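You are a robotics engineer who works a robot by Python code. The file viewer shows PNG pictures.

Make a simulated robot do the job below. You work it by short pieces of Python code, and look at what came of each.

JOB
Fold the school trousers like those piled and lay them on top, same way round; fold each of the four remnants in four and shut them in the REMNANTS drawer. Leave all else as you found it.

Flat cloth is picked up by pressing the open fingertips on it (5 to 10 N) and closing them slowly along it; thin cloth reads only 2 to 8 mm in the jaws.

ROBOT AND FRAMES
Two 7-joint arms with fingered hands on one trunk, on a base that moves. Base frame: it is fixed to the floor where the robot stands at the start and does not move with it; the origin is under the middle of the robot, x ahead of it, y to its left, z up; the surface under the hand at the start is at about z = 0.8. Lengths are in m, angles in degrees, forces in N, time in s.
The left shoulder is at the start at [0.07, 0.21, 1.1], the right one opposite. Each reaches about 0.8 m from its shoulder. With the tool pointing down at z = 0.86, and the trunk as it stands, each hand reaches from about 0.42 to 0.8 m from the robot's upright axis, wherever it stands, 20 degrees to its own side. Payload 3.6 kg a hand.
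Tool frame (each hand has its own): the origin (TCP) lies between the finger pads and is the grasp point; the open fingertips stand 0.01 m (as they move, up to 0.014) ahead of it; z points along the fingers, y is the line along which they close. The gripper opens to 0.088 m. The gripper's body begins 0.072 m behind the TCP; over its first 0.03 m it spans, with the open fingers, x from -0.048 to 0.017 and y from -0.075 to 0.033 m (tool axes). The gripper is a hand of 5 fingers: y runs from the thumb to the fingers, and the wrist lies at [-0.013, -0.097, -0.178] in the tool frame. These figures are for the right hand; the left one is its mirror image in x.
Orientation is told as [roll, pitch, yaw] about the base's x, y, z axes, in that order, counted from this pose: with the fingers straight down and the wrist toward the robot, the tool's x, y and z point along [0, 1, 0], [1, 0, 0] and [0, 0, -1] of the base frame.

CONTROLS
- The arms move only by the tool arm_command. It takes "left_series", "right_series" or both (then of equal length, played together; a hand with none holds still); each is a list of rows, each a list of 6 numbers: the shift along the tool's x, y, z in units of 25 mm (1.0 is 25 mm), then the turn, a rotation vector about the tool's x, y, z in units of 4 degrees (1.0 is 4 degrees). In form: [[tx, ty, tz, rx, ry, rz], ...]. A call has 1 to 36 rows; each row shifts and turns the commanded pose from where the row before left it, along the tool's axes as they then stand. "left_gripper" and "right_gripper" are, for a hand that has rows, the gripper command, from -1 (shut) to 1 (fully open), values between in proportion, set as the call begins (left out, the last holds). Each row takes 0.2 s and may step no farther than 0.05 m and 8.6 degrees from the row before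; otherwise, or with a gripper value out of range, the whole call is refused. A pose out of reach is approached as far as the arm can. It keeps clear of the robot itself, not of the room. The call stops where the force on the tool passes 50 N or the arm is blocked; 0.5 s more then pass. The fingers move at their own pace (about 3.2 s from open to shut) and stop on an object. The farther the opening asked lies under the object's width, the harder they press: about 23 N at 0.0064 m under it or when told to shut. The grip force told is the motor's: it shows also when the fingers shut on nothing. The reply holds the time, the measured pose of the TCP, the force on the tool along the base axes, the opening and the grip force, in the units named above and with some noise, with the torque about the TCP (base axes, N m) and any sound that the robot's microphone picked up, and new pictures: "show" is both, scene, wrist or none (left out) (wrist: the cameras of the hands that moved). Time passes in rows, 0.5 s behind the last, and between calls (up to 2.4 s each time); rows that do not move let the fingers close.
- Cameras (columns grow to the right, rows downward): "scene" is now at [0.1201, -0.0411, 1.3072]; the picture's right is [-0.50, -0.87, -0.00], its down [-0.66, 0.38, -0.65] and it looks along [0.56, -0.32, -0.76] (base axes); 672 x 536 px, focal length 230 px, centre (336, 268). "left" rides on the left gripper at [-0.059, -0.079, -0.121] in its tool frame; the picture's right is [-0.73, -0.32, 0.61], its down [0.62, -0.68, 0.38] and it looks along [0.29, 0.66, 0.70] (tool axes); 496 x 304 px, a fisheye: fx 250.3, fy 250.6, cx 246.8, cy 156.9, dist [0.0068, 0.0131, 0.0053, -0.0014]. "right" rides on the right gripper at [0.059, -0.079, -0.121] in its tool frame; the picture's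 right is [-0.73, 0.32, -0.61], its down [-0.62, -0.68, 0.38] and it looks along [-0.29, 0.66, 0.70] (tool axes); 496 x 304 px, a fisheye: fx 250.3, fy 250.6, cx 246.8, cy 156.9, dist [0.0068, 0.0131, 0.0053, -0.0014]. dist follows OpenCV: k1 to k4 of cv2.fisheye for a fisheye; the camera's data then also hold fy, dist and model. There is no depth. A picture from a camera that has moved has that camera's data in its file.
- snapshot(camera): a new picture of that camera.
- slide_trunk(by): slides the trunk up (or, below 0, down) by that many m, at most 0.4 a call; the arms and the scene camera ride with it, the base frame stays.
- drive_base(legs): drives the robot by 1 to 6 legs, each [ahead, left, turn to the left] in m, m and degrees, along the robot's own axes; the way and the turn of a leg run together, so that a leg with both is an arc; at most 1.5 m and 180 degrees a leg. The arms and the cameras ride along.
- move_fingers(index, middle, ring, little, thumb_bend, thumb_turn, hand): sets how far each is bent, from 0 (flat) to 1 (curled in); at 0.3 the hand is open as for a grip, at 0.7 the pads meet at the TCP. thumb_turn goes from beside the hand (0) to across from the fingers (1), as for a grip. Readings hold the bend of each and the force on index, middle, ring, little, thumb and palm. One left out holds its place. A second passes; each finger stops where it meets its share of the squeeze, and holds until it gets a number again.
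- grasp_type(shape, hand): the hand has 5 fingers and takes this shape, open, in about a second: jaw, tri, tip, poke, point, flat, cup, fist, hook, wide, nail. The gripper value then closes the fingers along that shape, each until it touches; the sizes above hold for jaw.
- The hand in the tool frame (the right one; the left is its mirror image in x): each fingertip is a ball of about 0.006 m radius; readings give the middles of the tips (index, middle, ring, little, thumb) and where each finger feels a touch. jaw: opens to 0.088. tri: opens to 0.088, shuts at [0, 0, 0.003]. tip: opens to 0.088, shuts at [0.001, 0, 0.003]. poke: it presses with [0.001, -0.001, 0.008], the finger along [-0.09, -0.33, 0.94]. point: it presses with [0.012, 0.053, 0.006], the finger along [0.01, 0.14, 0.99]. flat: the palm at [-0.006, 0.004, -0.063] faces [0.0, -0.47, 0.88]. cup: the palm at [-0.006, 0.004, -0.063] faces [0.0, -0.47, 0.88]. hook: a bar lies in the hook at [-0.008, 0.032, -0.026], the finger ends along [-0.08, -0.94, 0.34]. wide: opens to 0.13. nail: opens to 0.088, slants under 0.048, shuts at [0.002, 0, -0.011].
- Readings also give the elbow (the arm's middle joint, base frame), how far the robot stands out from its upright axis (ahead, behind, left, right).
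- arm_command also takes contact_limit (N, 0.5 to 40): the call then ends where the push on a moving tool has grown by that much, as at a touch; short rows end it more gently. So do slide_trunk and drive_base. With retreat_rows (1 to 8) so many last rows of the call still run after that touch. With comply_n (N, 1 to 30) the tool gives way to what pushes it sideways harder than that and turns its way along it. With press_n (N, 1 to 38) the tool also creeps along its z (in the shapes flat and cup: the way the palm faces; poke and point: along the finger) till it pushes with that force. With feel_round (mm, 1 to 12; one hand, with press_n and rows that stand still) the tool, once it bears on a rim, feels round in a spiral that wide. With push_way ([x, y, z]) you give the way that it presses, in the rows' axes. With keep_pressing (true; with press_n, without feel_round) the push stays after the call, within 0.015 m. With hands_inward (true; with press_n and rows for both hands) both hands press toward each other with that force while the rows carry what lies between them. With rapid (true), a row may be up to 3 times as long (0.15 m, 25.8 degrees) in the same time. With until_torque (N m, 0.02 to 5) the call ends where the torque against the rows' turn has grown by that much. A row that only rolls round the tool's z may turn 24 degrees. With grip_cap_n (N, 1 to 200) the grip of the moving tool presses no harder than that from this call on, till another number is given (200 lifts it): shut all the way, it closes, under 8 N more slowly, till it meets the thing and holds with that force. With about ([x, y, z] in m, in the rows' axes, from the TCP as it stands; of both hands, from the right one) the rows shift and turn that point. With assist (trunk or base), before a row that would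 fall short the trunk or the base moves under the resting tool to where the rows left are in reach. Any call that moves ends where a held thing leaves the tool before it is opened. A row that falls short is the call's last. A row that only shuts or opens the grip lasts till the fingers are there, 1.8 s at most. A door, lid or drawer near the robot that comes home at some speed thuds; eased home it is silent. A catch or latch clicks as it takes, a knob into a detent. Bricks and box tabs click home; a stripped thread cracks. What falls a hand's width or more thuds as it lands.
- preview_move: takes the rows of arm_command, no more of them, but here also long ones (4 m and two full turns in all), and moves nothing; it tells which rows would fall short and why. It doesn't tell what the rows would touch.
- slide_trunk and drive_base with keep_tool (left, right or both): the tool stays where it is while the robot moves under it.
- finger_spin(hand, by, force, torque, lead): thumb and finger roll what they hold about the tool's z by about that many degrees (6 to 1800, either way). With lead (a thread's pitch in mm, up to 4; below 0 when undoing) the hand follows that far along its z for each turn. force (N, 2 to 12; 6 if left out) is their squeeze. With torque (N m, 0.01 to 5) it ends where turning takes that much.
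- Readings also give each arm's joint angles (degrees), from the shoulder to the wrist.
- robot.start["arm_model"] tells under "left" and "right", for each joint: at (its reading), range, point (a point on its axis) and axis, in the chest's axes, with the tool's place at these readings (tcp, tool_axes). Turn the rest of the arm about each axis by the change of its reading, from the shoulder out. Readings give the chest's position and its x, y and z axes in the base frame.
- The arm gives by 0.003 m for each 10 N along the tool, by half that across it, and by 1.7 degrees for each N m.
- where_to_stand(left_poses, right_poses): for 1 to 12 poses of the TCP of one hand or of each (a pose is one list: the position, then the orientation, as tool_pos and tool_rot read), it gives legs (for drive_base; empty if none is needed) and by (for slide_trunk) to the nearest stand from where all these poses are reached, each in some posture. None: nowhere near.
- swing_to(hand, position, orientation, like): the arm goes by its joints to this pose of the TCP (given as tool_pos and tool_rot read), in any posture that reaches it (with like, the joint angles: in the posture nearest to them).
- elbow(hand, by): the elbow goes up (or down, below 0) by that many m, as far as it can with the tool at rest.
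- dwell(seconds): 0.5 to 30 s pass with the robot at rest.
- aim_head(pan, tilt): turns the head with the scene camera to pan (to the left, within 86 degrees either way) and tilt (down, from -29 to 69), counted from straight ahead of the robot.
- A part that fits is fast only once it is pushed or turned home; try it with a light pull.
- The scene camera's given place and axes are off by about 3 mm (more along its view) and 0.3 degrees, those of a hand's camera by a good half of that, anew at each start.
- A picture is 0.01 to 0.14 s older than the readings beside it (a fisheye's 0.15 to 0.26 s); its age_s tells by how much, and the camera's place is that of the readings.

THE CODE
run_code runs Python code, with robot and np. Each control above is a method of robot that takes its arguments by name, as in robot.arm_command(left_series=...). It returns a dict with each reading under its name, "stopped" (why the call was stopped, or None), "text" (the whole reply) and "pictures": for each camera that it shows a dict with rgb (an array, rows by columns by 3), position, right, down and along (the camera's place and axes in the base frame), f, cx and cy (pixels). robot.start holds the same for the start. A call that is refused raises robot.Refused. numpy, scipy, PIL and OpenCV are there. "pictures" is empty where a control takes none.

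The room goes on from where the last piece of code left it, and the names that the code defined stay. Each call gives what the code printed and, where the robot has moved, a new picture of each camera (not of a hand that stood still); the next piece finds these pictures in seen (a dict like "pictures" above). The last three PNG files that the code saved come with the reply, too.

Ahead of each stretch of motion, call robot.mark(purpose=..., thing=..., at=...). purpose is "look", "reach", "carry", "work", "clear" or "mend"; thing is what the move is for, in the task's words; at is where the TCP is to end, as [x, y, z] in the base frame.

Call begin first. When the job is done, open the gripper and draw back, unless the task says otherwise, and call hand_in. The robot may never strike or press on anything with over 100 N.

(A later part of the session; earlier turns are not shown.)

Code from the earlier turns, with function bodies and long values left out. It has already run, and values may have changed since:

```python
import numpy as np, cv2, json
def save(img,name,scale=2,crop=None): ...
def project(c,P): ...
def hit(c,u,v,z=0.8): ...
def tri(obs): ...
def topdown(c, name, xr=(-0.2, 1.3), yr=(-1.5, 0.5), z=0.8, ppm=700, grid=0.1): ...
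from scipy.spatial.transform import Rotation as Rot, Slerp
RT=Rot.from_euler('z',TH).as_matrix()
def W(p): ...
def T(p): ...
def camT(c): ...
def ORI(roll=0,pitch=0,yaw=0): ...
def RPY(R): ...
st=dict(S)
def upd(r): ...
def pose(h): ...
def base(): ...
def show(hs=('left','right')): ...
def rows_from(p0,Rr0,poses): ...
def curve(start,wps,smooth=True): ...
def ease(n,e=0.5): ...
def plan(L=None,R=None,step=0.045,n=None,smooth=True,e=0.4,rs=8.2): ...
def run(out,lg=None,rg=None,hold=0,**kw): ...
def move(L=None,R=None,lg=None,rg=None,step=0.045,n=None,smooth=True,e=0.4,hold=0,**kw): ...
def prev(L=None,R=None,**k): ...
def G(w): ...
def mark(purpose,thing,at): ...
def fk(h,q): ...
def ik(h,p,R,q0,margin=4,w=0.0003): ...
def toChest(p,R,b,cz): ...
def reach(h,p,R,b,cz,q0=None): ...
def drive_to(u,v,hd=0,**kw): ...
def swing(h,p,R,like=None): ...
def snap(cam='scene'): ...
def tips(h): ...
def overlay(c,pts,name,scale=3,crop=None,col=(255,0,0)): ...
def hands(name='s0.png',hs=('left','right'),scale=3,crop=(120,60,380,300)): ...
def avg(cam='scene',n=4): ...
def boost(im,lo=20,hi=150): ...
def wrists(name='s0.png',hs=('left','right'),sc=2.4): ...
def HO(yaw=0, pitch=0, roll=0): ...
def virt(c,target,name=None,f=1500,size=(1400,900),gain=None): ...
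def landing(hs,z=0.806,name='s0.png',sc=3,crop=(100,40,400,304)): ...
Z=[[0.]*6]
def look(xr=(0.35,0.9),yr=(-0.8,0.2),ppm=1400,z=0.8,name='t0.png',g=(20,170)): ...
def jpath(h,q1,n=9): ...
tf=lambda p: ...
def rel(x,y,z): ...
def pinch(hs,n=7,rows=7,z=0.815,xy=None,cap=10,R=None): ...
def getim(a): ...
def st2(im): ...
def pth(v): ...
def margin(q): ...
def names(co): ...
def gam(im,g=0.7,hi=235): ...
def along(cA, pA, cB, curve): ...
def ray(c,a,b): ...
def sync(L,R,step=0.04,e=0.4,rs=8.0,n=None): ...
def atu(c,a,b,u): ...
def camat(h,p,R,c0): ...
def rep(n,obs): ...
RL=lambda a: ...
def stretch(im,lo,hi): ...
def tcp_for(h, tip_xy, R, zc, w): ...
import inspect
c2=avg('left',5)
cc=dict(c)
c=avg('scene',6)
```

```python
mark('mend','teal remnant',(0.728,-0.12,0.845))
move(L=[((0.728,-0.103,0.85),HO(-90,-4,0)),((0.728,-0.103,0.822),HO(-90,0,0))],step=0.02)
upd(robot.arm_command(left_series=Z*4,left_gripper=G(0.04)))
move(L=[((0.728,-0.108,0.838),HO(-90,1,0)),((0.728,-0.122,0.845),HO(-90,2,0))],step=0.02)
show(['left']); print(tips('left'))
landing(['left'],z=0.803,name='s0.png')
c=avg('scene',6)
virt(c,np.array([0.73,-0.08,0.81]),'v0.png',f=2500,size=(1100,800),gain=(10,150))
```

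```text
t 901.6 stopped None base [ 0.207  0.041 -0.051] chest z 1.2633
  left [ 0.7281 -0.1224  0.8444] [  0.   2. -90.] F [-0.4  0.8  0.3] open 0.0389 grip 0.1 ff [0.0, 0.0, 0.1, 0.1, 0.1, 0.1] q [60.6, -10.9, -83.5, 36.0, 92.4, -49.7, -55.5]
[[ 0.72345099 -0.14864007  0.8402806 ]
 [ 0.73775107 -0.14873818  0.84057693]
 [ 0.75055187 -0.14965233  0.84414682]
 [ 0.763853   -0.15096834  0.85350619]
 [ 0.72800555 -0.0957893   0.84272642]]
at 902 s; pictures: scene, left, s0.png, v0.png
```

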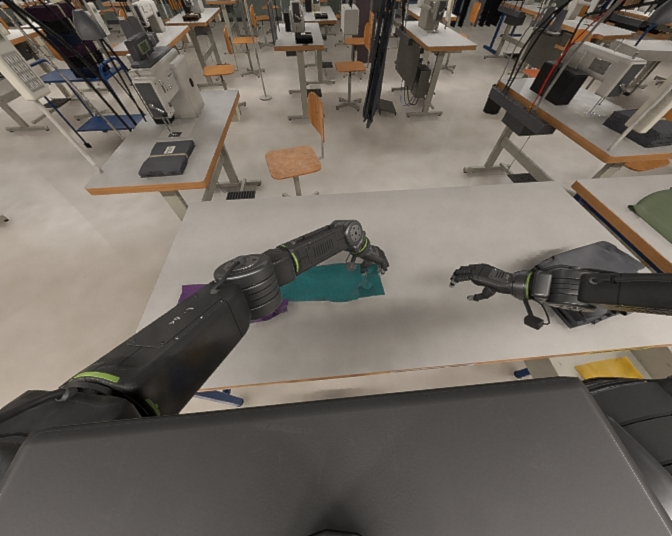

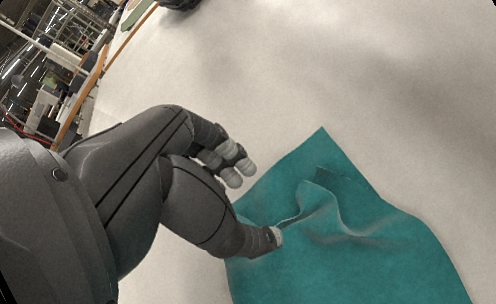

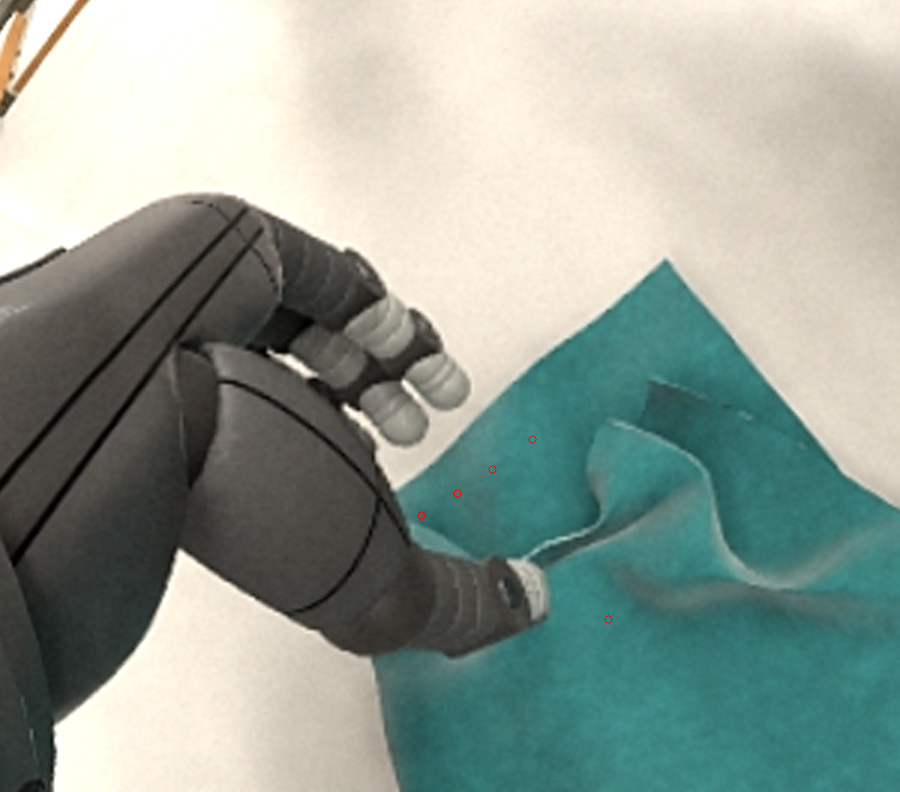

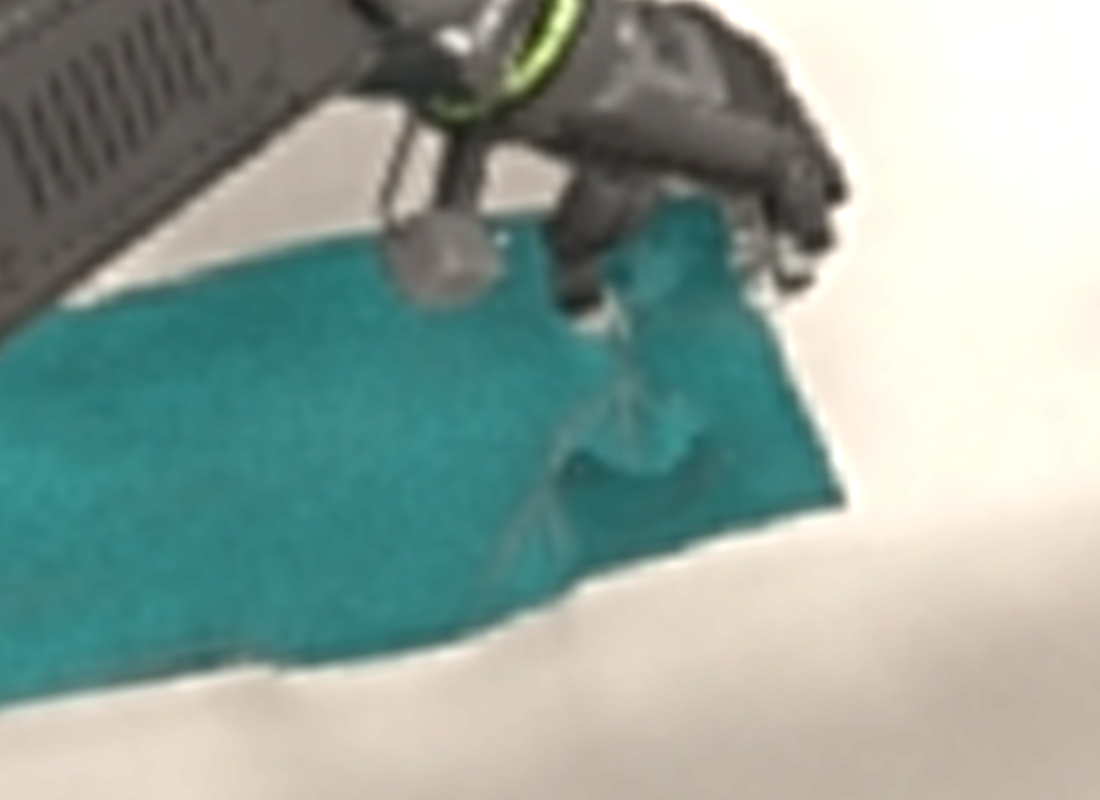

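```python
c=avg('scene',10); c2=avg('left',6)
va=virt(c,np.array([0.72,-0.1,0.815]),'v0.png',f=4000,size=(1100,900),gain=(15,120))
vb=virt(c2,np.array([0.72,-0.1,0.815]),'v1.png',f=1100,size=(1100,900),gain=(5,190))
c3=avg('right',6)
vc=virt(c3,np.array([0.72,-0.1,0.815]),'v2.png',f=2200,size=(1100,900),gain=(5,150))
print(c['position'],c2['position'],c3['position'])
```

```text
[0.33405967 0.02813783 1.4633    ] [ 0.66921349 -0.04774628  0.9685    ] [ 0.47284088 -0.35452524  1.0356    ]
at 902 s; pictures: v0.png, v1.png, v2.png
```

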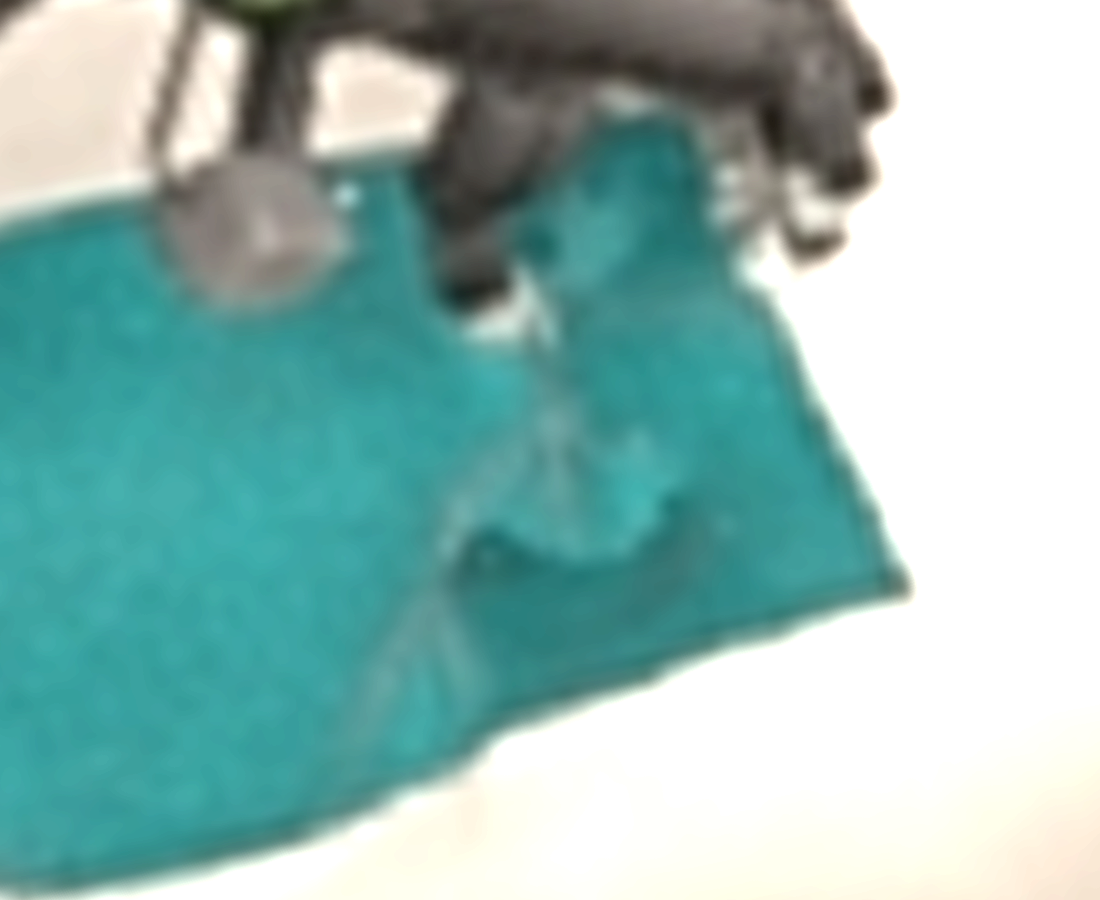

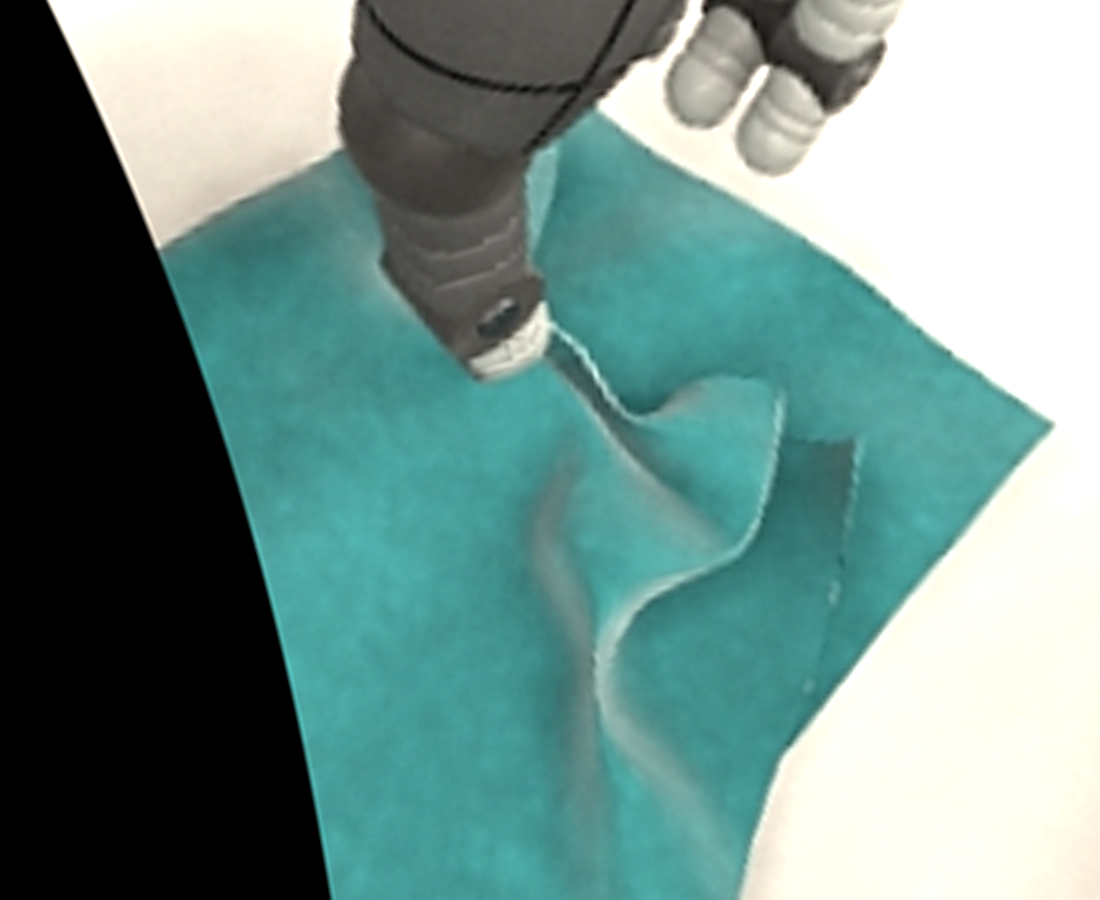

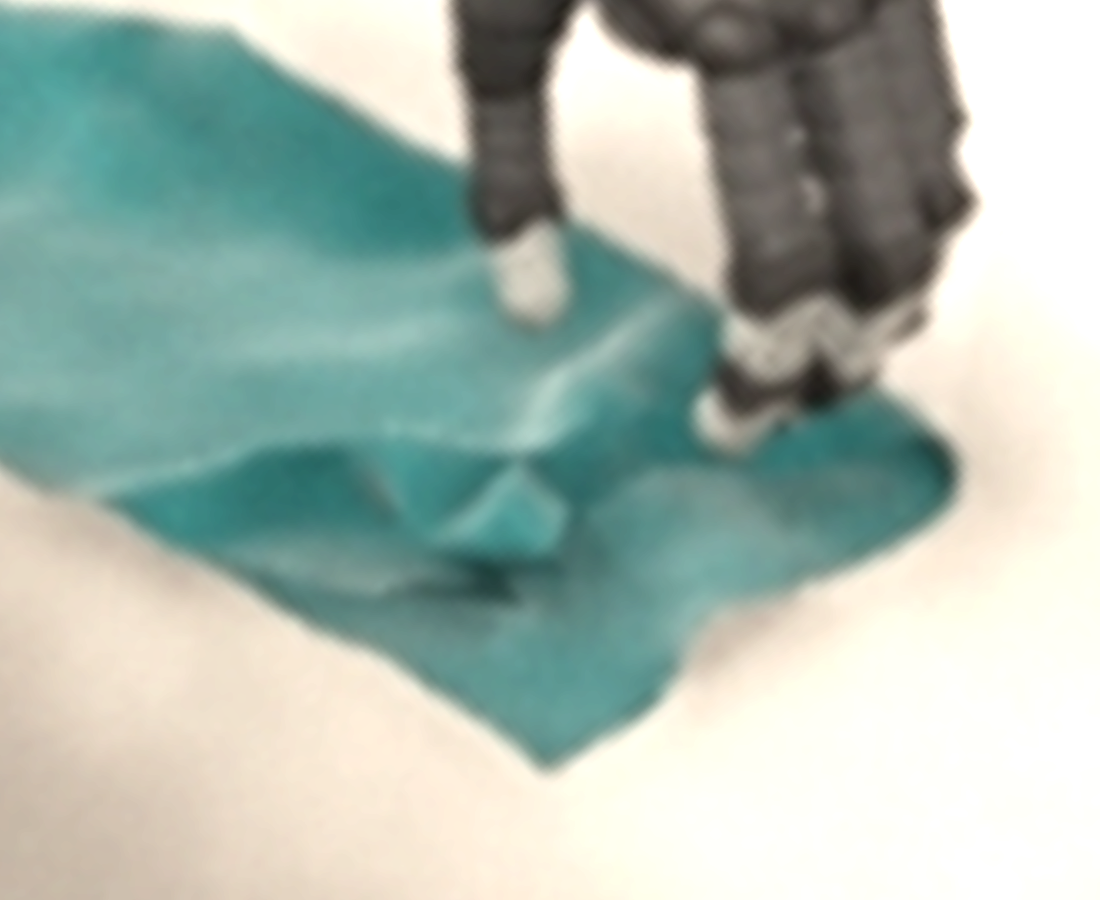

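```python
print('corner',tri([(vb,857,440),(vc,520,597)]))
print('bulge',tri([(vb,780,395),(vc,565,520)]),tri([(vb,780,395),(vc,555,553)]))
print('bulge low',tri([(vb,735,555),(vc,430,545),(va,570,555)]))
print('ridge bend',tri([(vb,600,660),(vc,330,440),(va,470,525)]))
print('edge dip',tri([(vb,635,412),(vc,520,460)]))
print('lower corner',tri([(vb,1052,425),(vc,548,770),(va,908,590)]))
print('near start',tri([(vb,740,880),(vc,100,497),(va,350,740)]))
for p in [(600,110),(700,185),(850,270),(950,350)]: print(np.round(hit(vb,*p,0.804),3))
```

```text
corner (array([ 0.68474031, -0.13214983,  0.81624593]), [array([ 5. , 15.5]), array([13.1, -6.3])])
bulge (array([ 0.69819521, -0.12738282,  0.82279094]), [array([1.8, 5.9]), array([ 4.7, -2.5])]) (array([ 0.69721212, -0.12859488,  0.81813066]), [array([ 6. , 19.1]), array([15.4, -8.4])])
bulge low (array([ 0.69074449, -0.10167233,  0.81346314]), [array([-35.6,  16.4]), array([ 11. , -25.2]), array([37.5, 22.1])])
ridge bend (array([ 0.69202527, -0.07772734,  0.82604177]), [array([-15.5,  -2.5]), array([ 28.6, -30.5]), array([13.2, 47.3])])
edge dip (array([ 0.70896773, -0.10817201,  0.82349143]), [array([ 7.7, 24.4]), array([ 17.8, -10.3])])
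lower corner (array([ 0.66722732, -0.15808509,  0.80867542]), [array([-17.2,  14.5]), array([ 18.2, -29.6]), array([22.8, 20.7])])
near start (array([ 0.65851078, -0.05703739,  0.82117713]), [array([-72.7,  99.5]), array([ 47.1, -41. ]), array([81.4, 29.3])])
[ 0.768 -0.163  0.804]
[ 0.742 -0.163  0.804]
[ 0.71  -0.167  0.804]
[ 0.687 -0.166  0.804]
at 902 s; pictures: none, as the robot has not moved
```

```python
for p in [(550,325),(540,240),(558,150)]: print(np.round(hit(vb,*p,0.823),3))
mark('reach','teal remnant',(0.724,-0.12,0.813))
move(L=[((0.724,-0.12,0.83),HO(-90,2,0)),((0.724,-0.12,0.816),HO(-90,2,0))],lg=G(0.052),step=0.012)
upd(robot.arm_command(left_series=Z*4,press_n=8))
show(['left']); print(tips('left'))
print([k for k in st if k.startswith('left')])
landing(['left'],z=0.803,name='s0.png')
c3=avg('right',4)
vc=virt(c3,np.array([0.72,-0.1,0.815]),'v2.png',f=2200,size=(1100,900),gain=(5,150))
```

```text
[ 0.732 -0.113  0.823]
[ 0.745 -0.123  0.823]
[ 0.755 -0.138  0.823]
t 904.0 stopped None base [ 0.207  0.041 -0.051] chest z 1.2634
  left [ 0.7241 -0.1208  0.8109] [ -0.    1.6 -90.1] F [-0.6  1.5  6.5] open 0.0513 grip 0.0 ff [0.0, 0.0, 0.0, 0.0, 0.0, 0.1] q [57.2, -17.0, -80.1, 21.8, 94.6, -48.5, -67.2]
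[[ 0.71927807 -0.15209233  0.80702443]
 [ 0.73287859 -0.15151299  0.80734107]
 [ 0.74657729 -0.1529888   0.80960108]
 [ 0.76007499 -0.15558745  0.81983284]
 [ 0.72453402 -0.08891602  0.80858916]]
['left_tool_pos', 'left_tool_rot', 'left_force', 'left_wrist_torque', 'left_opening', 'left_grasp_force', 'left_shape', 'left_bend', 'left_finger forces', 'left_fingertips', 'left_joint angles', 'left_elbow', 'left_mean force', "left joints allow a turn about the tool's z of", 'left_touch', 'left_still pressing with', 'left hand out of reach, approached as far as the arm can']
at 904 s; pictures: scene, left, s0.png, v2.png
```

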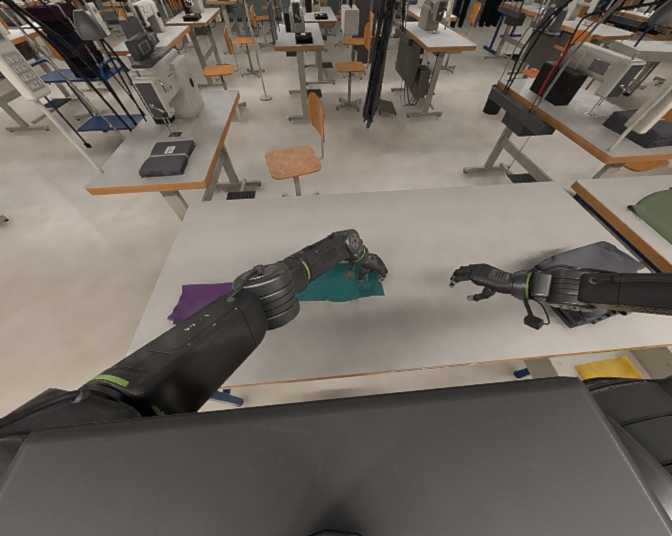

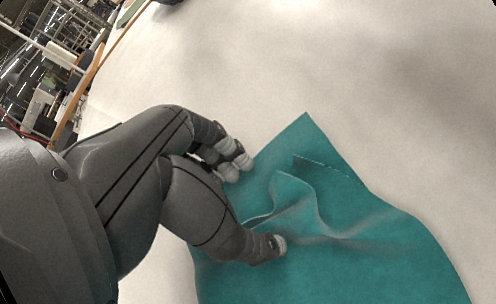

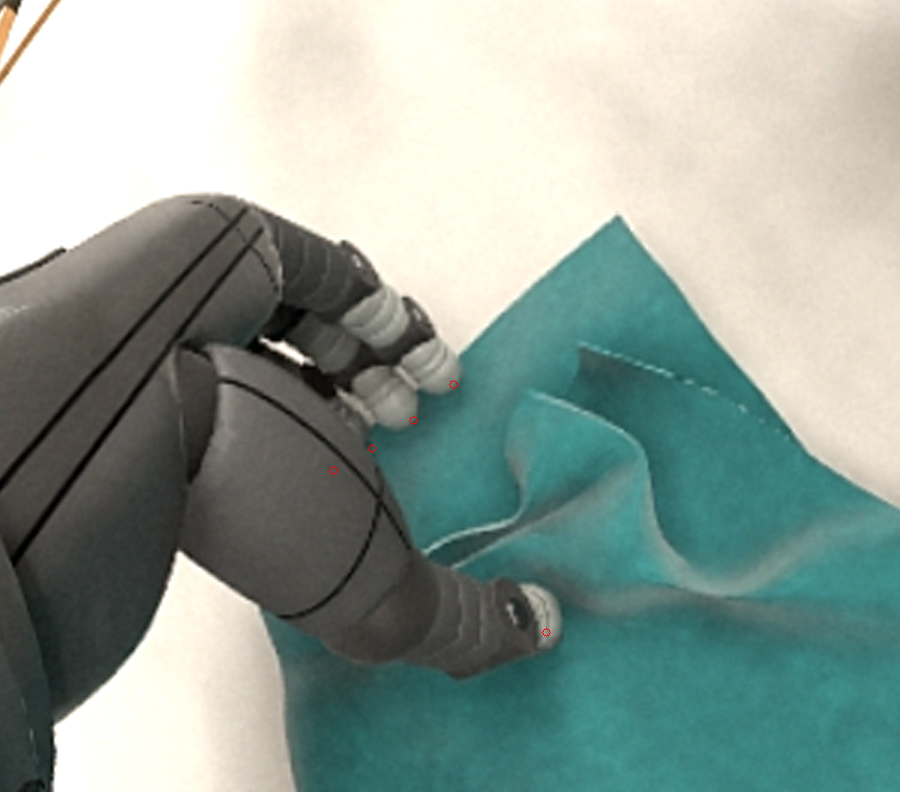

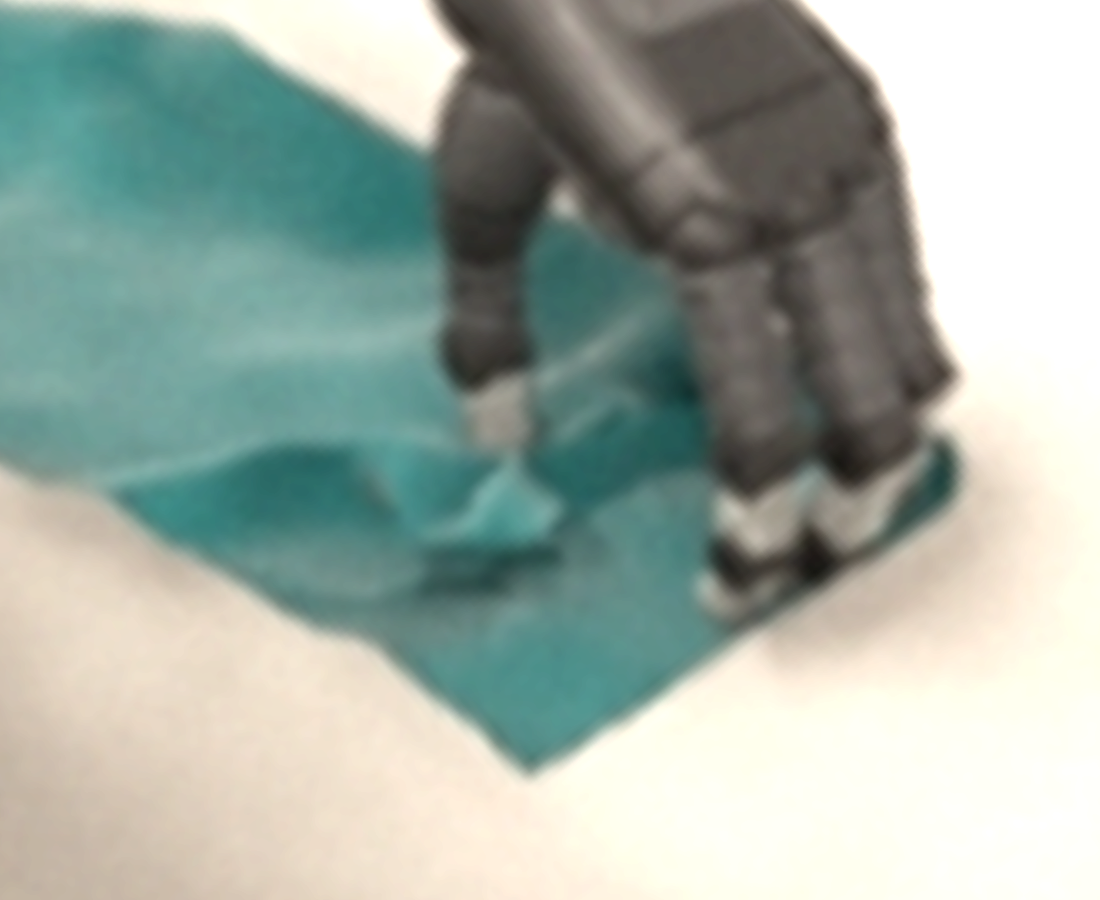

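```python
print(st['text'][:1500])
F=np.array(T(st['left_force'])); M=np.array(T(st['left_wrist_torque'])); print(F,M, 'cop v',M[0]/F[2],'cop u',-M[1]/F[2])
```

```text
time: 904.0
left_tool_pos: [0.6337, -0.3706, 0.8109]
left_tool_rot: [0.0, 1.6, -110.9]
left_force: [0.0, 1.6, 6.5]
left_mean force: [0.01, 0.82, 2.75]
left_wrist_torque: [-0.19, -0.01, 0.05]
left_opening: 0.0513
left_grasp_force: 0.0
left_shape: jaw
left_bend: [0.47, 0.47, 0.46, 0.46, 0.47, 1.0]
left_finger forces: [0.0, 0.0, 0.0, 0.0, 0.0, 0.1]
left_fingertips: [[-0.0048, 0.0314, 0.003], [0.0088, 0.0308, 0.0027], [0.0225, 0.0322, 0.0004], [0.036, 0.0345, -0.0099], [0.0004, -0.0318, 0.0032]]
left_joint angles: [57.2, -17.0, -80.1, 21.8, 94.6, -48.5, -67.2]
left_elbow: [0.534, -0.062, 1.113]
right_tool_pos: [0.4369, -0.5095, 0.9398]
right_tool_rot: [0.0, -15.0, 23.8]
right_force: [0.5, 1.2, 0.6]
right_mean force: [0.52, 1.26, 0.39]
right_wrist_torque: [-0.16, 0.1, -0.11]
right_opening: 0.04
right_grasp_force: 0.1
right_shape: jaw
right_bend: [0.52, 0.52, 0.52, 0.52, 0.52, 1.0]
right_finger forces: [0.0, 0.0, 0.1, 0.0, 0.0, 0.0]
right_fingertips: [[0.0053, 0.0255, 0.0035], [-0.0091, 0.0253, 0.0023], [-0.0228, 0.0272, 0.0002], [-0.036, 0.0277, -0.011], [-0.0009, -0.0264, 0.0031]]
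right_joint angles: [-20.5, 106.3, -30.3, 113.1, 33.6, 20.6, 36.3]
right_elbow: [0.139, -0.556, 1.322]
left joints allow a turn about the tool's z of: [0.0, 0.0]
trunk travel left (down, up): [-0.799, 0.141]
robot x, y, heading: [0.2084, -0.0357, -20.9]
stands out: [0.58, 0.27, 0.28, 0.58]
chest position: [0.2098, -0.0414, 1.2634]
chest axes: [[0.9347, -0.3553, -0.0016], [0.3553, 0.9347, 0.0018], [0.000
[-0.56945688  1.49523204  6.5       ] [-0.1739997  -0.07696821  0.05      ] cop v -0.026769184533885347 cop u 0.011841262311029343
at 904 s; pictures: none, as the robot has not moved
```

```python
p,Rm=pose('left')
rv=Rot.from_matrix(HO(-90,2,0).T@HO(-90,3,0)).as_rotvec(degrees=True)/4
rows=[[0,0,0,*(rv/6)] for _ in range(6)]+Z*2
upd(robot.arm_command(left_series=[[float(x) for x in r] for r in rows],left_gripper=-1,press_n=8,grip_cap_n=12))
show(['left']); print(st['left_fingertips'])
mark('work','teal remnant',(0.728,0.115,0.835))
move(L=[((0.726,-0.108,0.855),HO(-90,-2,0))],step=0.02)
show(['left']); print(st['left_fingertips'])
c3=avg('right',4); c2=avg('left',4); c=avg('scene',6)
vc=virt(c3,np.array([0.72,-0.1,0.825]),'v2.png',f=2200,size=(1100,800),gain=(5,150))
vb=virt(c2,np.array([0.72,-0.1,0.83]),'v1.png',f=900,size=(1100,800),gain=(5,190))
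va=virt(c,np.array([0.72,-0.08,0.825]),'v0.png',f=3000,size=(1100,800),gain=(15,130))
```

```text
t 906.2 stopped None base [ 0.207  0.041 -0.051] chest z 1.2634
  left [ 0.7247 -0.1206  0.8108] [ -0.    2.9 -90. ] F [-0.3  1.2  9.7] open 0.007 grip 0.1 ff [0.1, 0.0, 0.1, 0.0, 0.0, 0.0] q [57.8, -19.2, -80.0, 18.0, 94.5, -49.3, -68.2]
[[-0.0047, 0.0124, 0.0031], [0.0096, 0.0077, 0.0029], [0.0226, 0.0002, 0.0017], [0.0356, 0.0034, -0.0102], [-0.0005, -0.0118, 0.0023]]
t 907.6 stopped None base [ 0.207  0.041 -0.051] chest z 1.2633
  left [ 0.7249 -0.1072  0.8526] [  0.1  -1.9 -90. ] F [-0.4  0.7  0.2] open 0.0 grip 11.9 ff [0.0, 0.0, 0.0, 0.1, 0.1, 0.0] q [58.8, -3.3, -81.0, 47.6, 90.5, -48.5, -53.0]
[[-0.0048, 0.002, 0.003], [0.0116, 0.0002, 0.0047], [0.0235, -0.0022, 0.0001], [0.0354, 0.0, -0.0101], [0.0013, -0.0107, 0.0029]]
at 908 s; pictures: scene, left, v2.png, v1.png, v0.png
```

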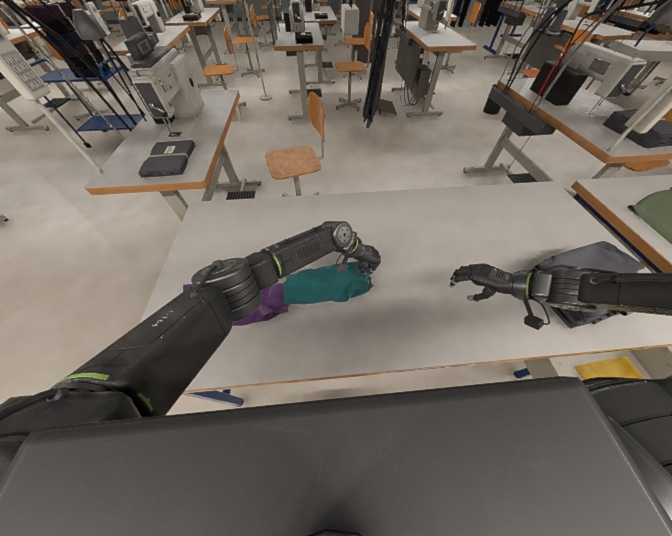

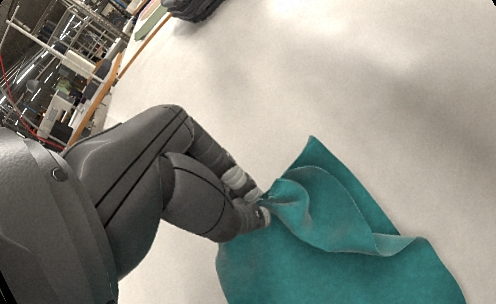

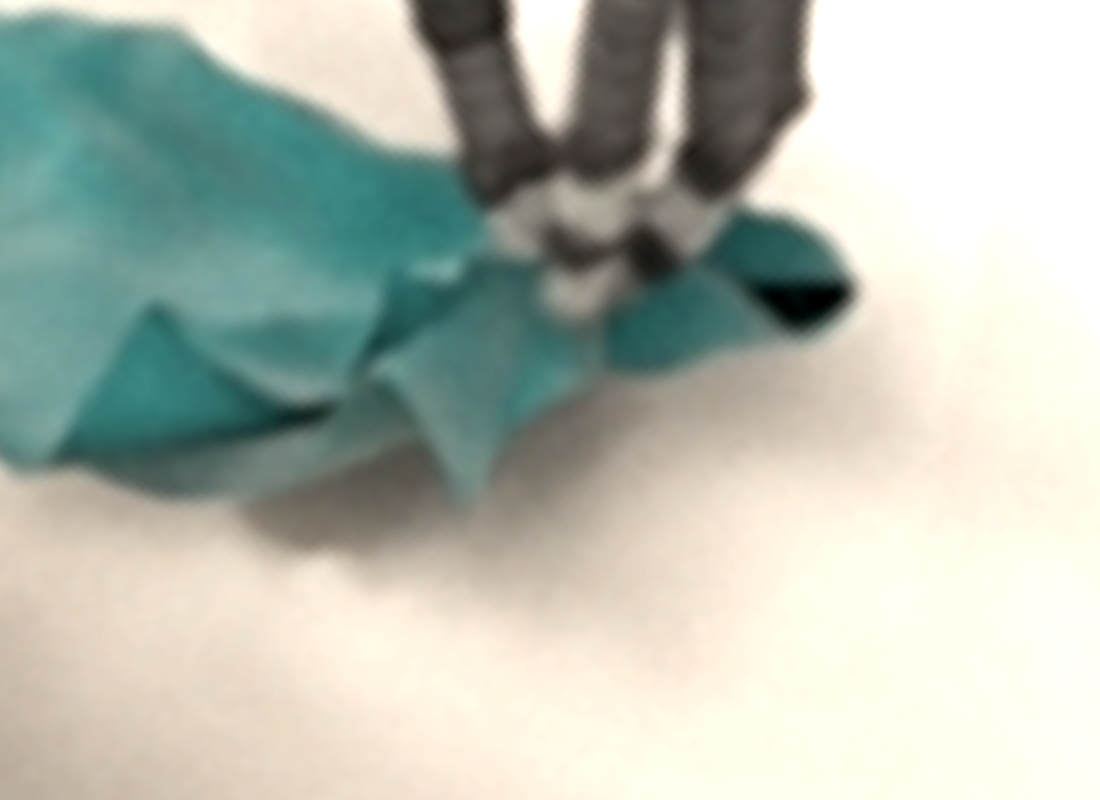

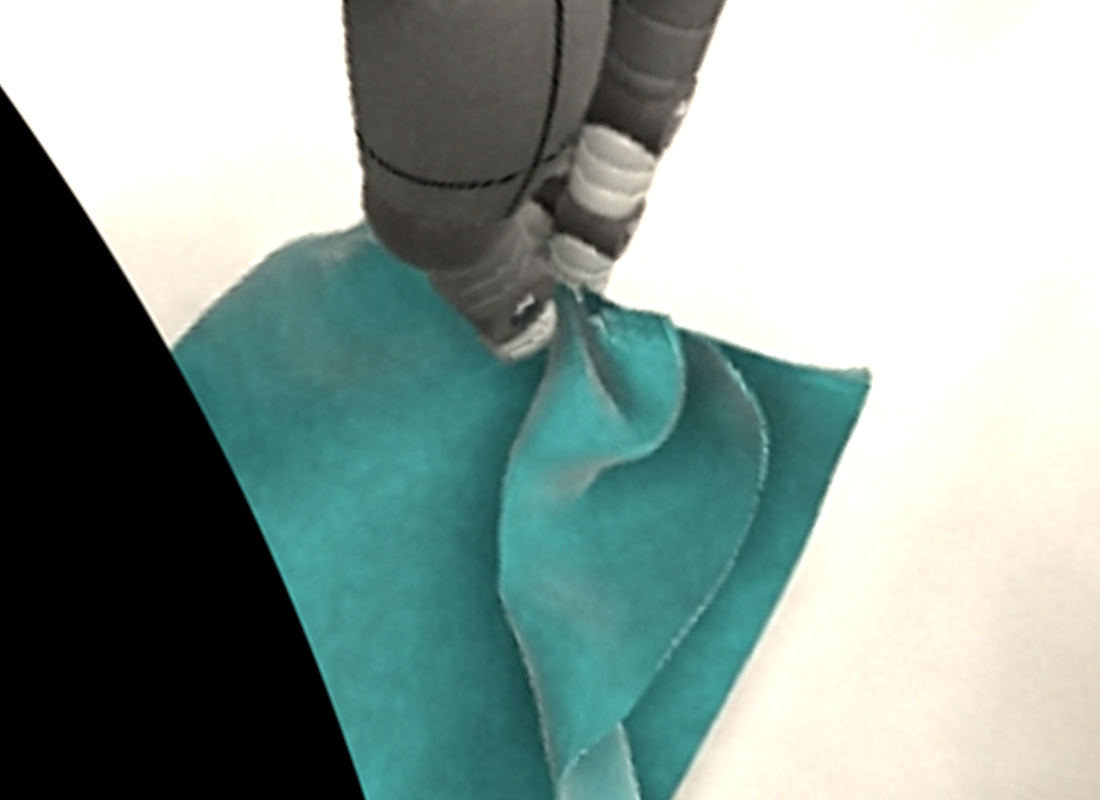

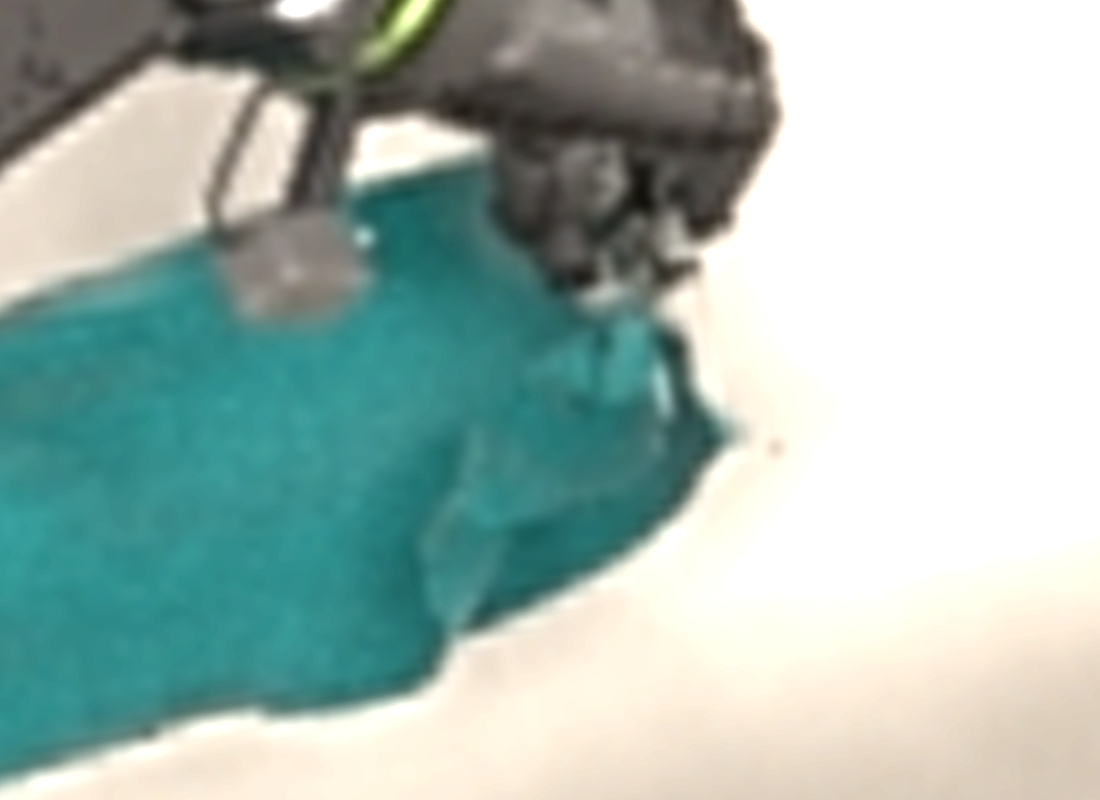

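```python
cs=look(xr=(0.55,0.9),yr=(-0.2,0.35),ppm=2200,z=0.805,name='t0.png',g=(15,150))
```

```text
at 908 s; pictures: t0.png
```

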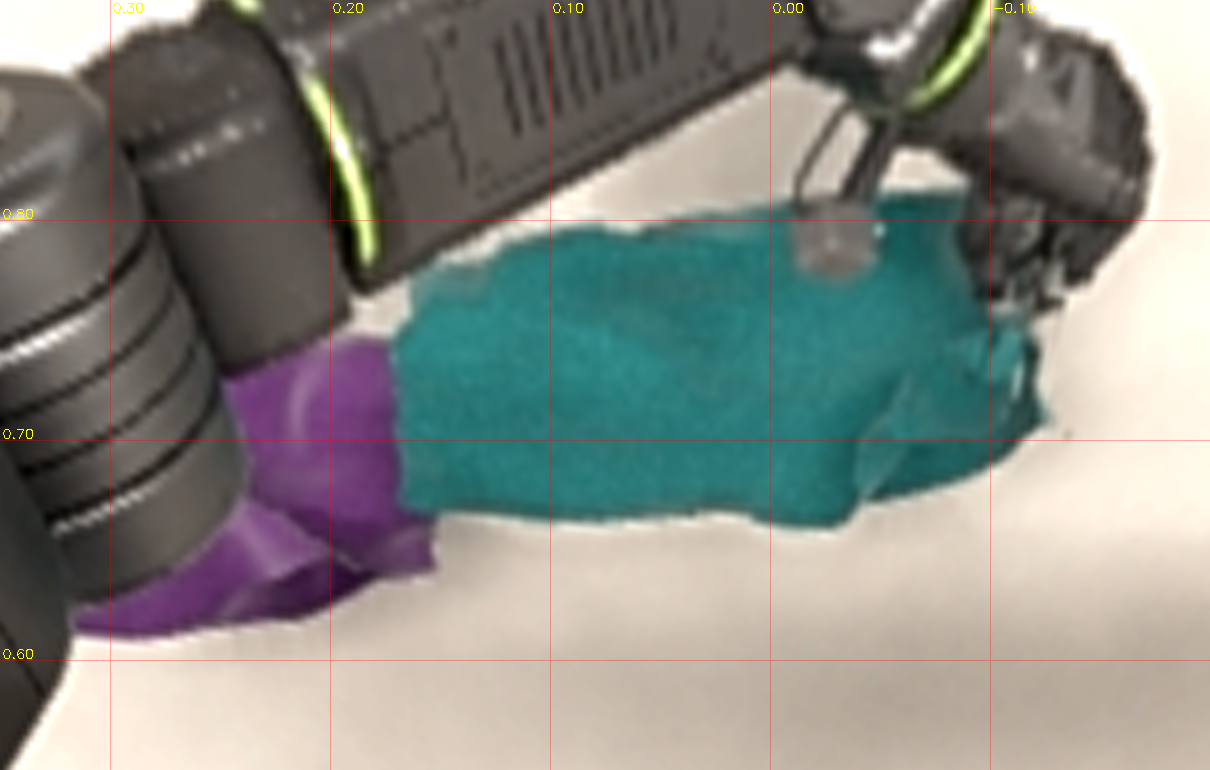

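```python
W=[((0.724,-0.068,0.893),HO(-90,-7,0)),((0.722,-0.01,0.914),HO(-90,-12,0)),((0.719,0.055,0.888),HO(-90,-17,0)),((0.717,0.092,0.842),HO(-90,-20,0))]
r=prev(W,None,0.025)
print(r['text'][:200])
if 'every row' in r['text']:
    mark('work','teal remnant',(0.717,0.092,0.842))
    move(L=W,step=0.025)
    show(['left']); print(st['left_fingertips'])
    c3=avg('right',4); c=avg('scene',6)
    vc=virt(c3,np.array([0.72,0.07,0.825]),'v2.png',f=2600,size=(1100,700),gain=(5,150))
    cs=look(xr=(0.55,0.9),yr=(-0.2,0.35),ppm=2200,z=0.805,name='t0.png',g=(15,150))
```

```text
Traceback (most recent call last):
  File "code303", line 3, in <module>
    r=prev(W,None,0.025)
TypeError: prev() takes from 0 to 2 positional arguments but 3 were given
at 908 s; pictures: none, as the robot has not moved
```

```python
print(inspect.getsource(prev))
r=prev(L=W,step=0.025)
print(r['text'][:200])
if 'every row' in r['text']:
    mark('work','teal remnant',(0.717,0.092,0.842))
    move(L=W,step=0.025)
    show(['left']); print(st['left_fingertips'])
    c3=avg('right',4); c=avg('scene',6)
    vc=virt(c3,np.array([0.72,0.07,0.825]),'v2.png',f=2600,size=(1100,700),gain=(5,150))
    cs=look(xr=(0.55,0.9),yr=(-0.2,0.35),ppm=2200,z=0.805,name='t0.png',g=(15,150))
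```

```text
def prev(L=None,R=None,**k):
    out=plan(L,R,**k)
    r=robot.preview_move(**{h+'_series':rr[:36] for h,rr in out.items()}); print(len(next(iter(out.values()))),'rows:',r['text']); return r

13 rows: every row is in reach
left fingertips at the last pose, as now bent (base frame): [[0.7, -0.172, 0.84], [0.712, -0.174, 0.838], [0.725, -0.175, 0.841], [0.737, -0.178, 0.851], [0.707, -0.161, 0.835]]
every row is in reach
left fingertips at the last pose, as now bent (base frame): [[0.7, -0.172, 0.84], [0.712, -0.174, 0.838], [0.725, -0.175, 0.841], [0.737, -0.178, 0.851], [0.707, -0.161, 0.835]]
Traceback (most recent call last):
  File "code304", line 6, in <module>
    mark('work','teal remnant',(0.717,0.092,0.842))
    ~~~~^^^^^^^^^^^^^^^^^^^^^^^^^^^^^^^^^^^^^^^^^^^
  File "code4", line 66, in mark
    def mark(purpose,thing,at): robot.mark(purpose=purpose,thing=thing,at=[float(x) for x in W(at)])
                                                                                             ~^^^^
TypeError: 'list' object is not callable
at 908 s; pictures: scene
```

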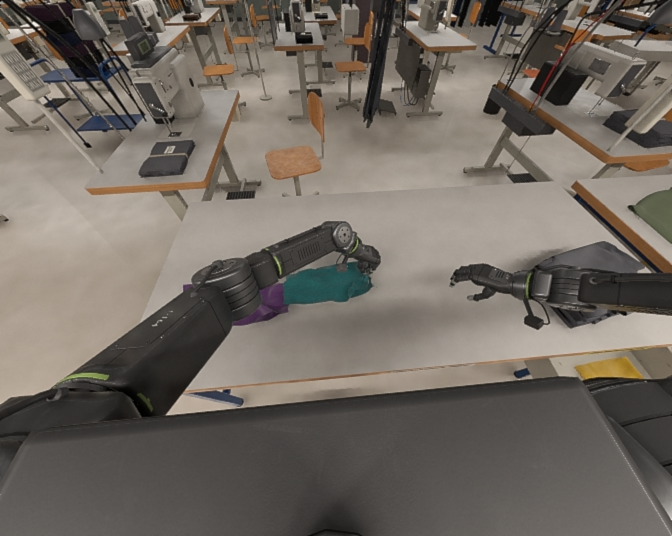

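```python
way=W
def W(p): return RT@np.asarray(p,float)
print(W(pose('left')[0]),st['left_tool_pos'])
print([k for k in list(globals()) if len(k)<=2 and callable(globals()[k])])
mark('work','teal remnant',(0.717,0.092,0.842))
move(L=way,step=0.025)
show(['left']); print(st['left_fingertips'])
c3=avg('right',4); c=avg('scene',6)
vc=virt(c3,np.array([0.72,0.07,0.825]),'v2.png',f=2600,size=(1100,700),gain=(5,150))
cs=look(xr=(0.55,0.9),yr=(-0.2,0.35),ppm=2200,z=0.805,name='t0.png',g=(15,150))
```

```text
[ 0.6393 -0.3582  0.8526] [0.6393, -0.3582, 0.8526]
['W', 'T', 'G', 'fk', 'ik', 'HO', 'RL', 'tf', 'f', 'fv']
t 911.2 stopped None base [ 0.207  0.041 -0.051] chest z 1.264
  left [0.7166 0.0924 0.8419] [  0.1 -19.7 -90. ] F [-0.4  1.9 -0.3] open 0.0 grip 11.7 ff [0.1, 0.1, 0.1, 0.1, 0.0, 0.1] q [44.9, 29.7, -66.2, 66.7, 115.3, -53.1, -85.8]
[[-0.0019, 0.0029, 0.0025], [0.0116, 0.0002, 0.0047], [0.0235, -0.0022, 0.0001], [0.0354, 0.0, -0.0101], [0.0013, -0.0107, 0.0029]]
at 911 s; pictures: scene, left, v2.png, t0.png
```

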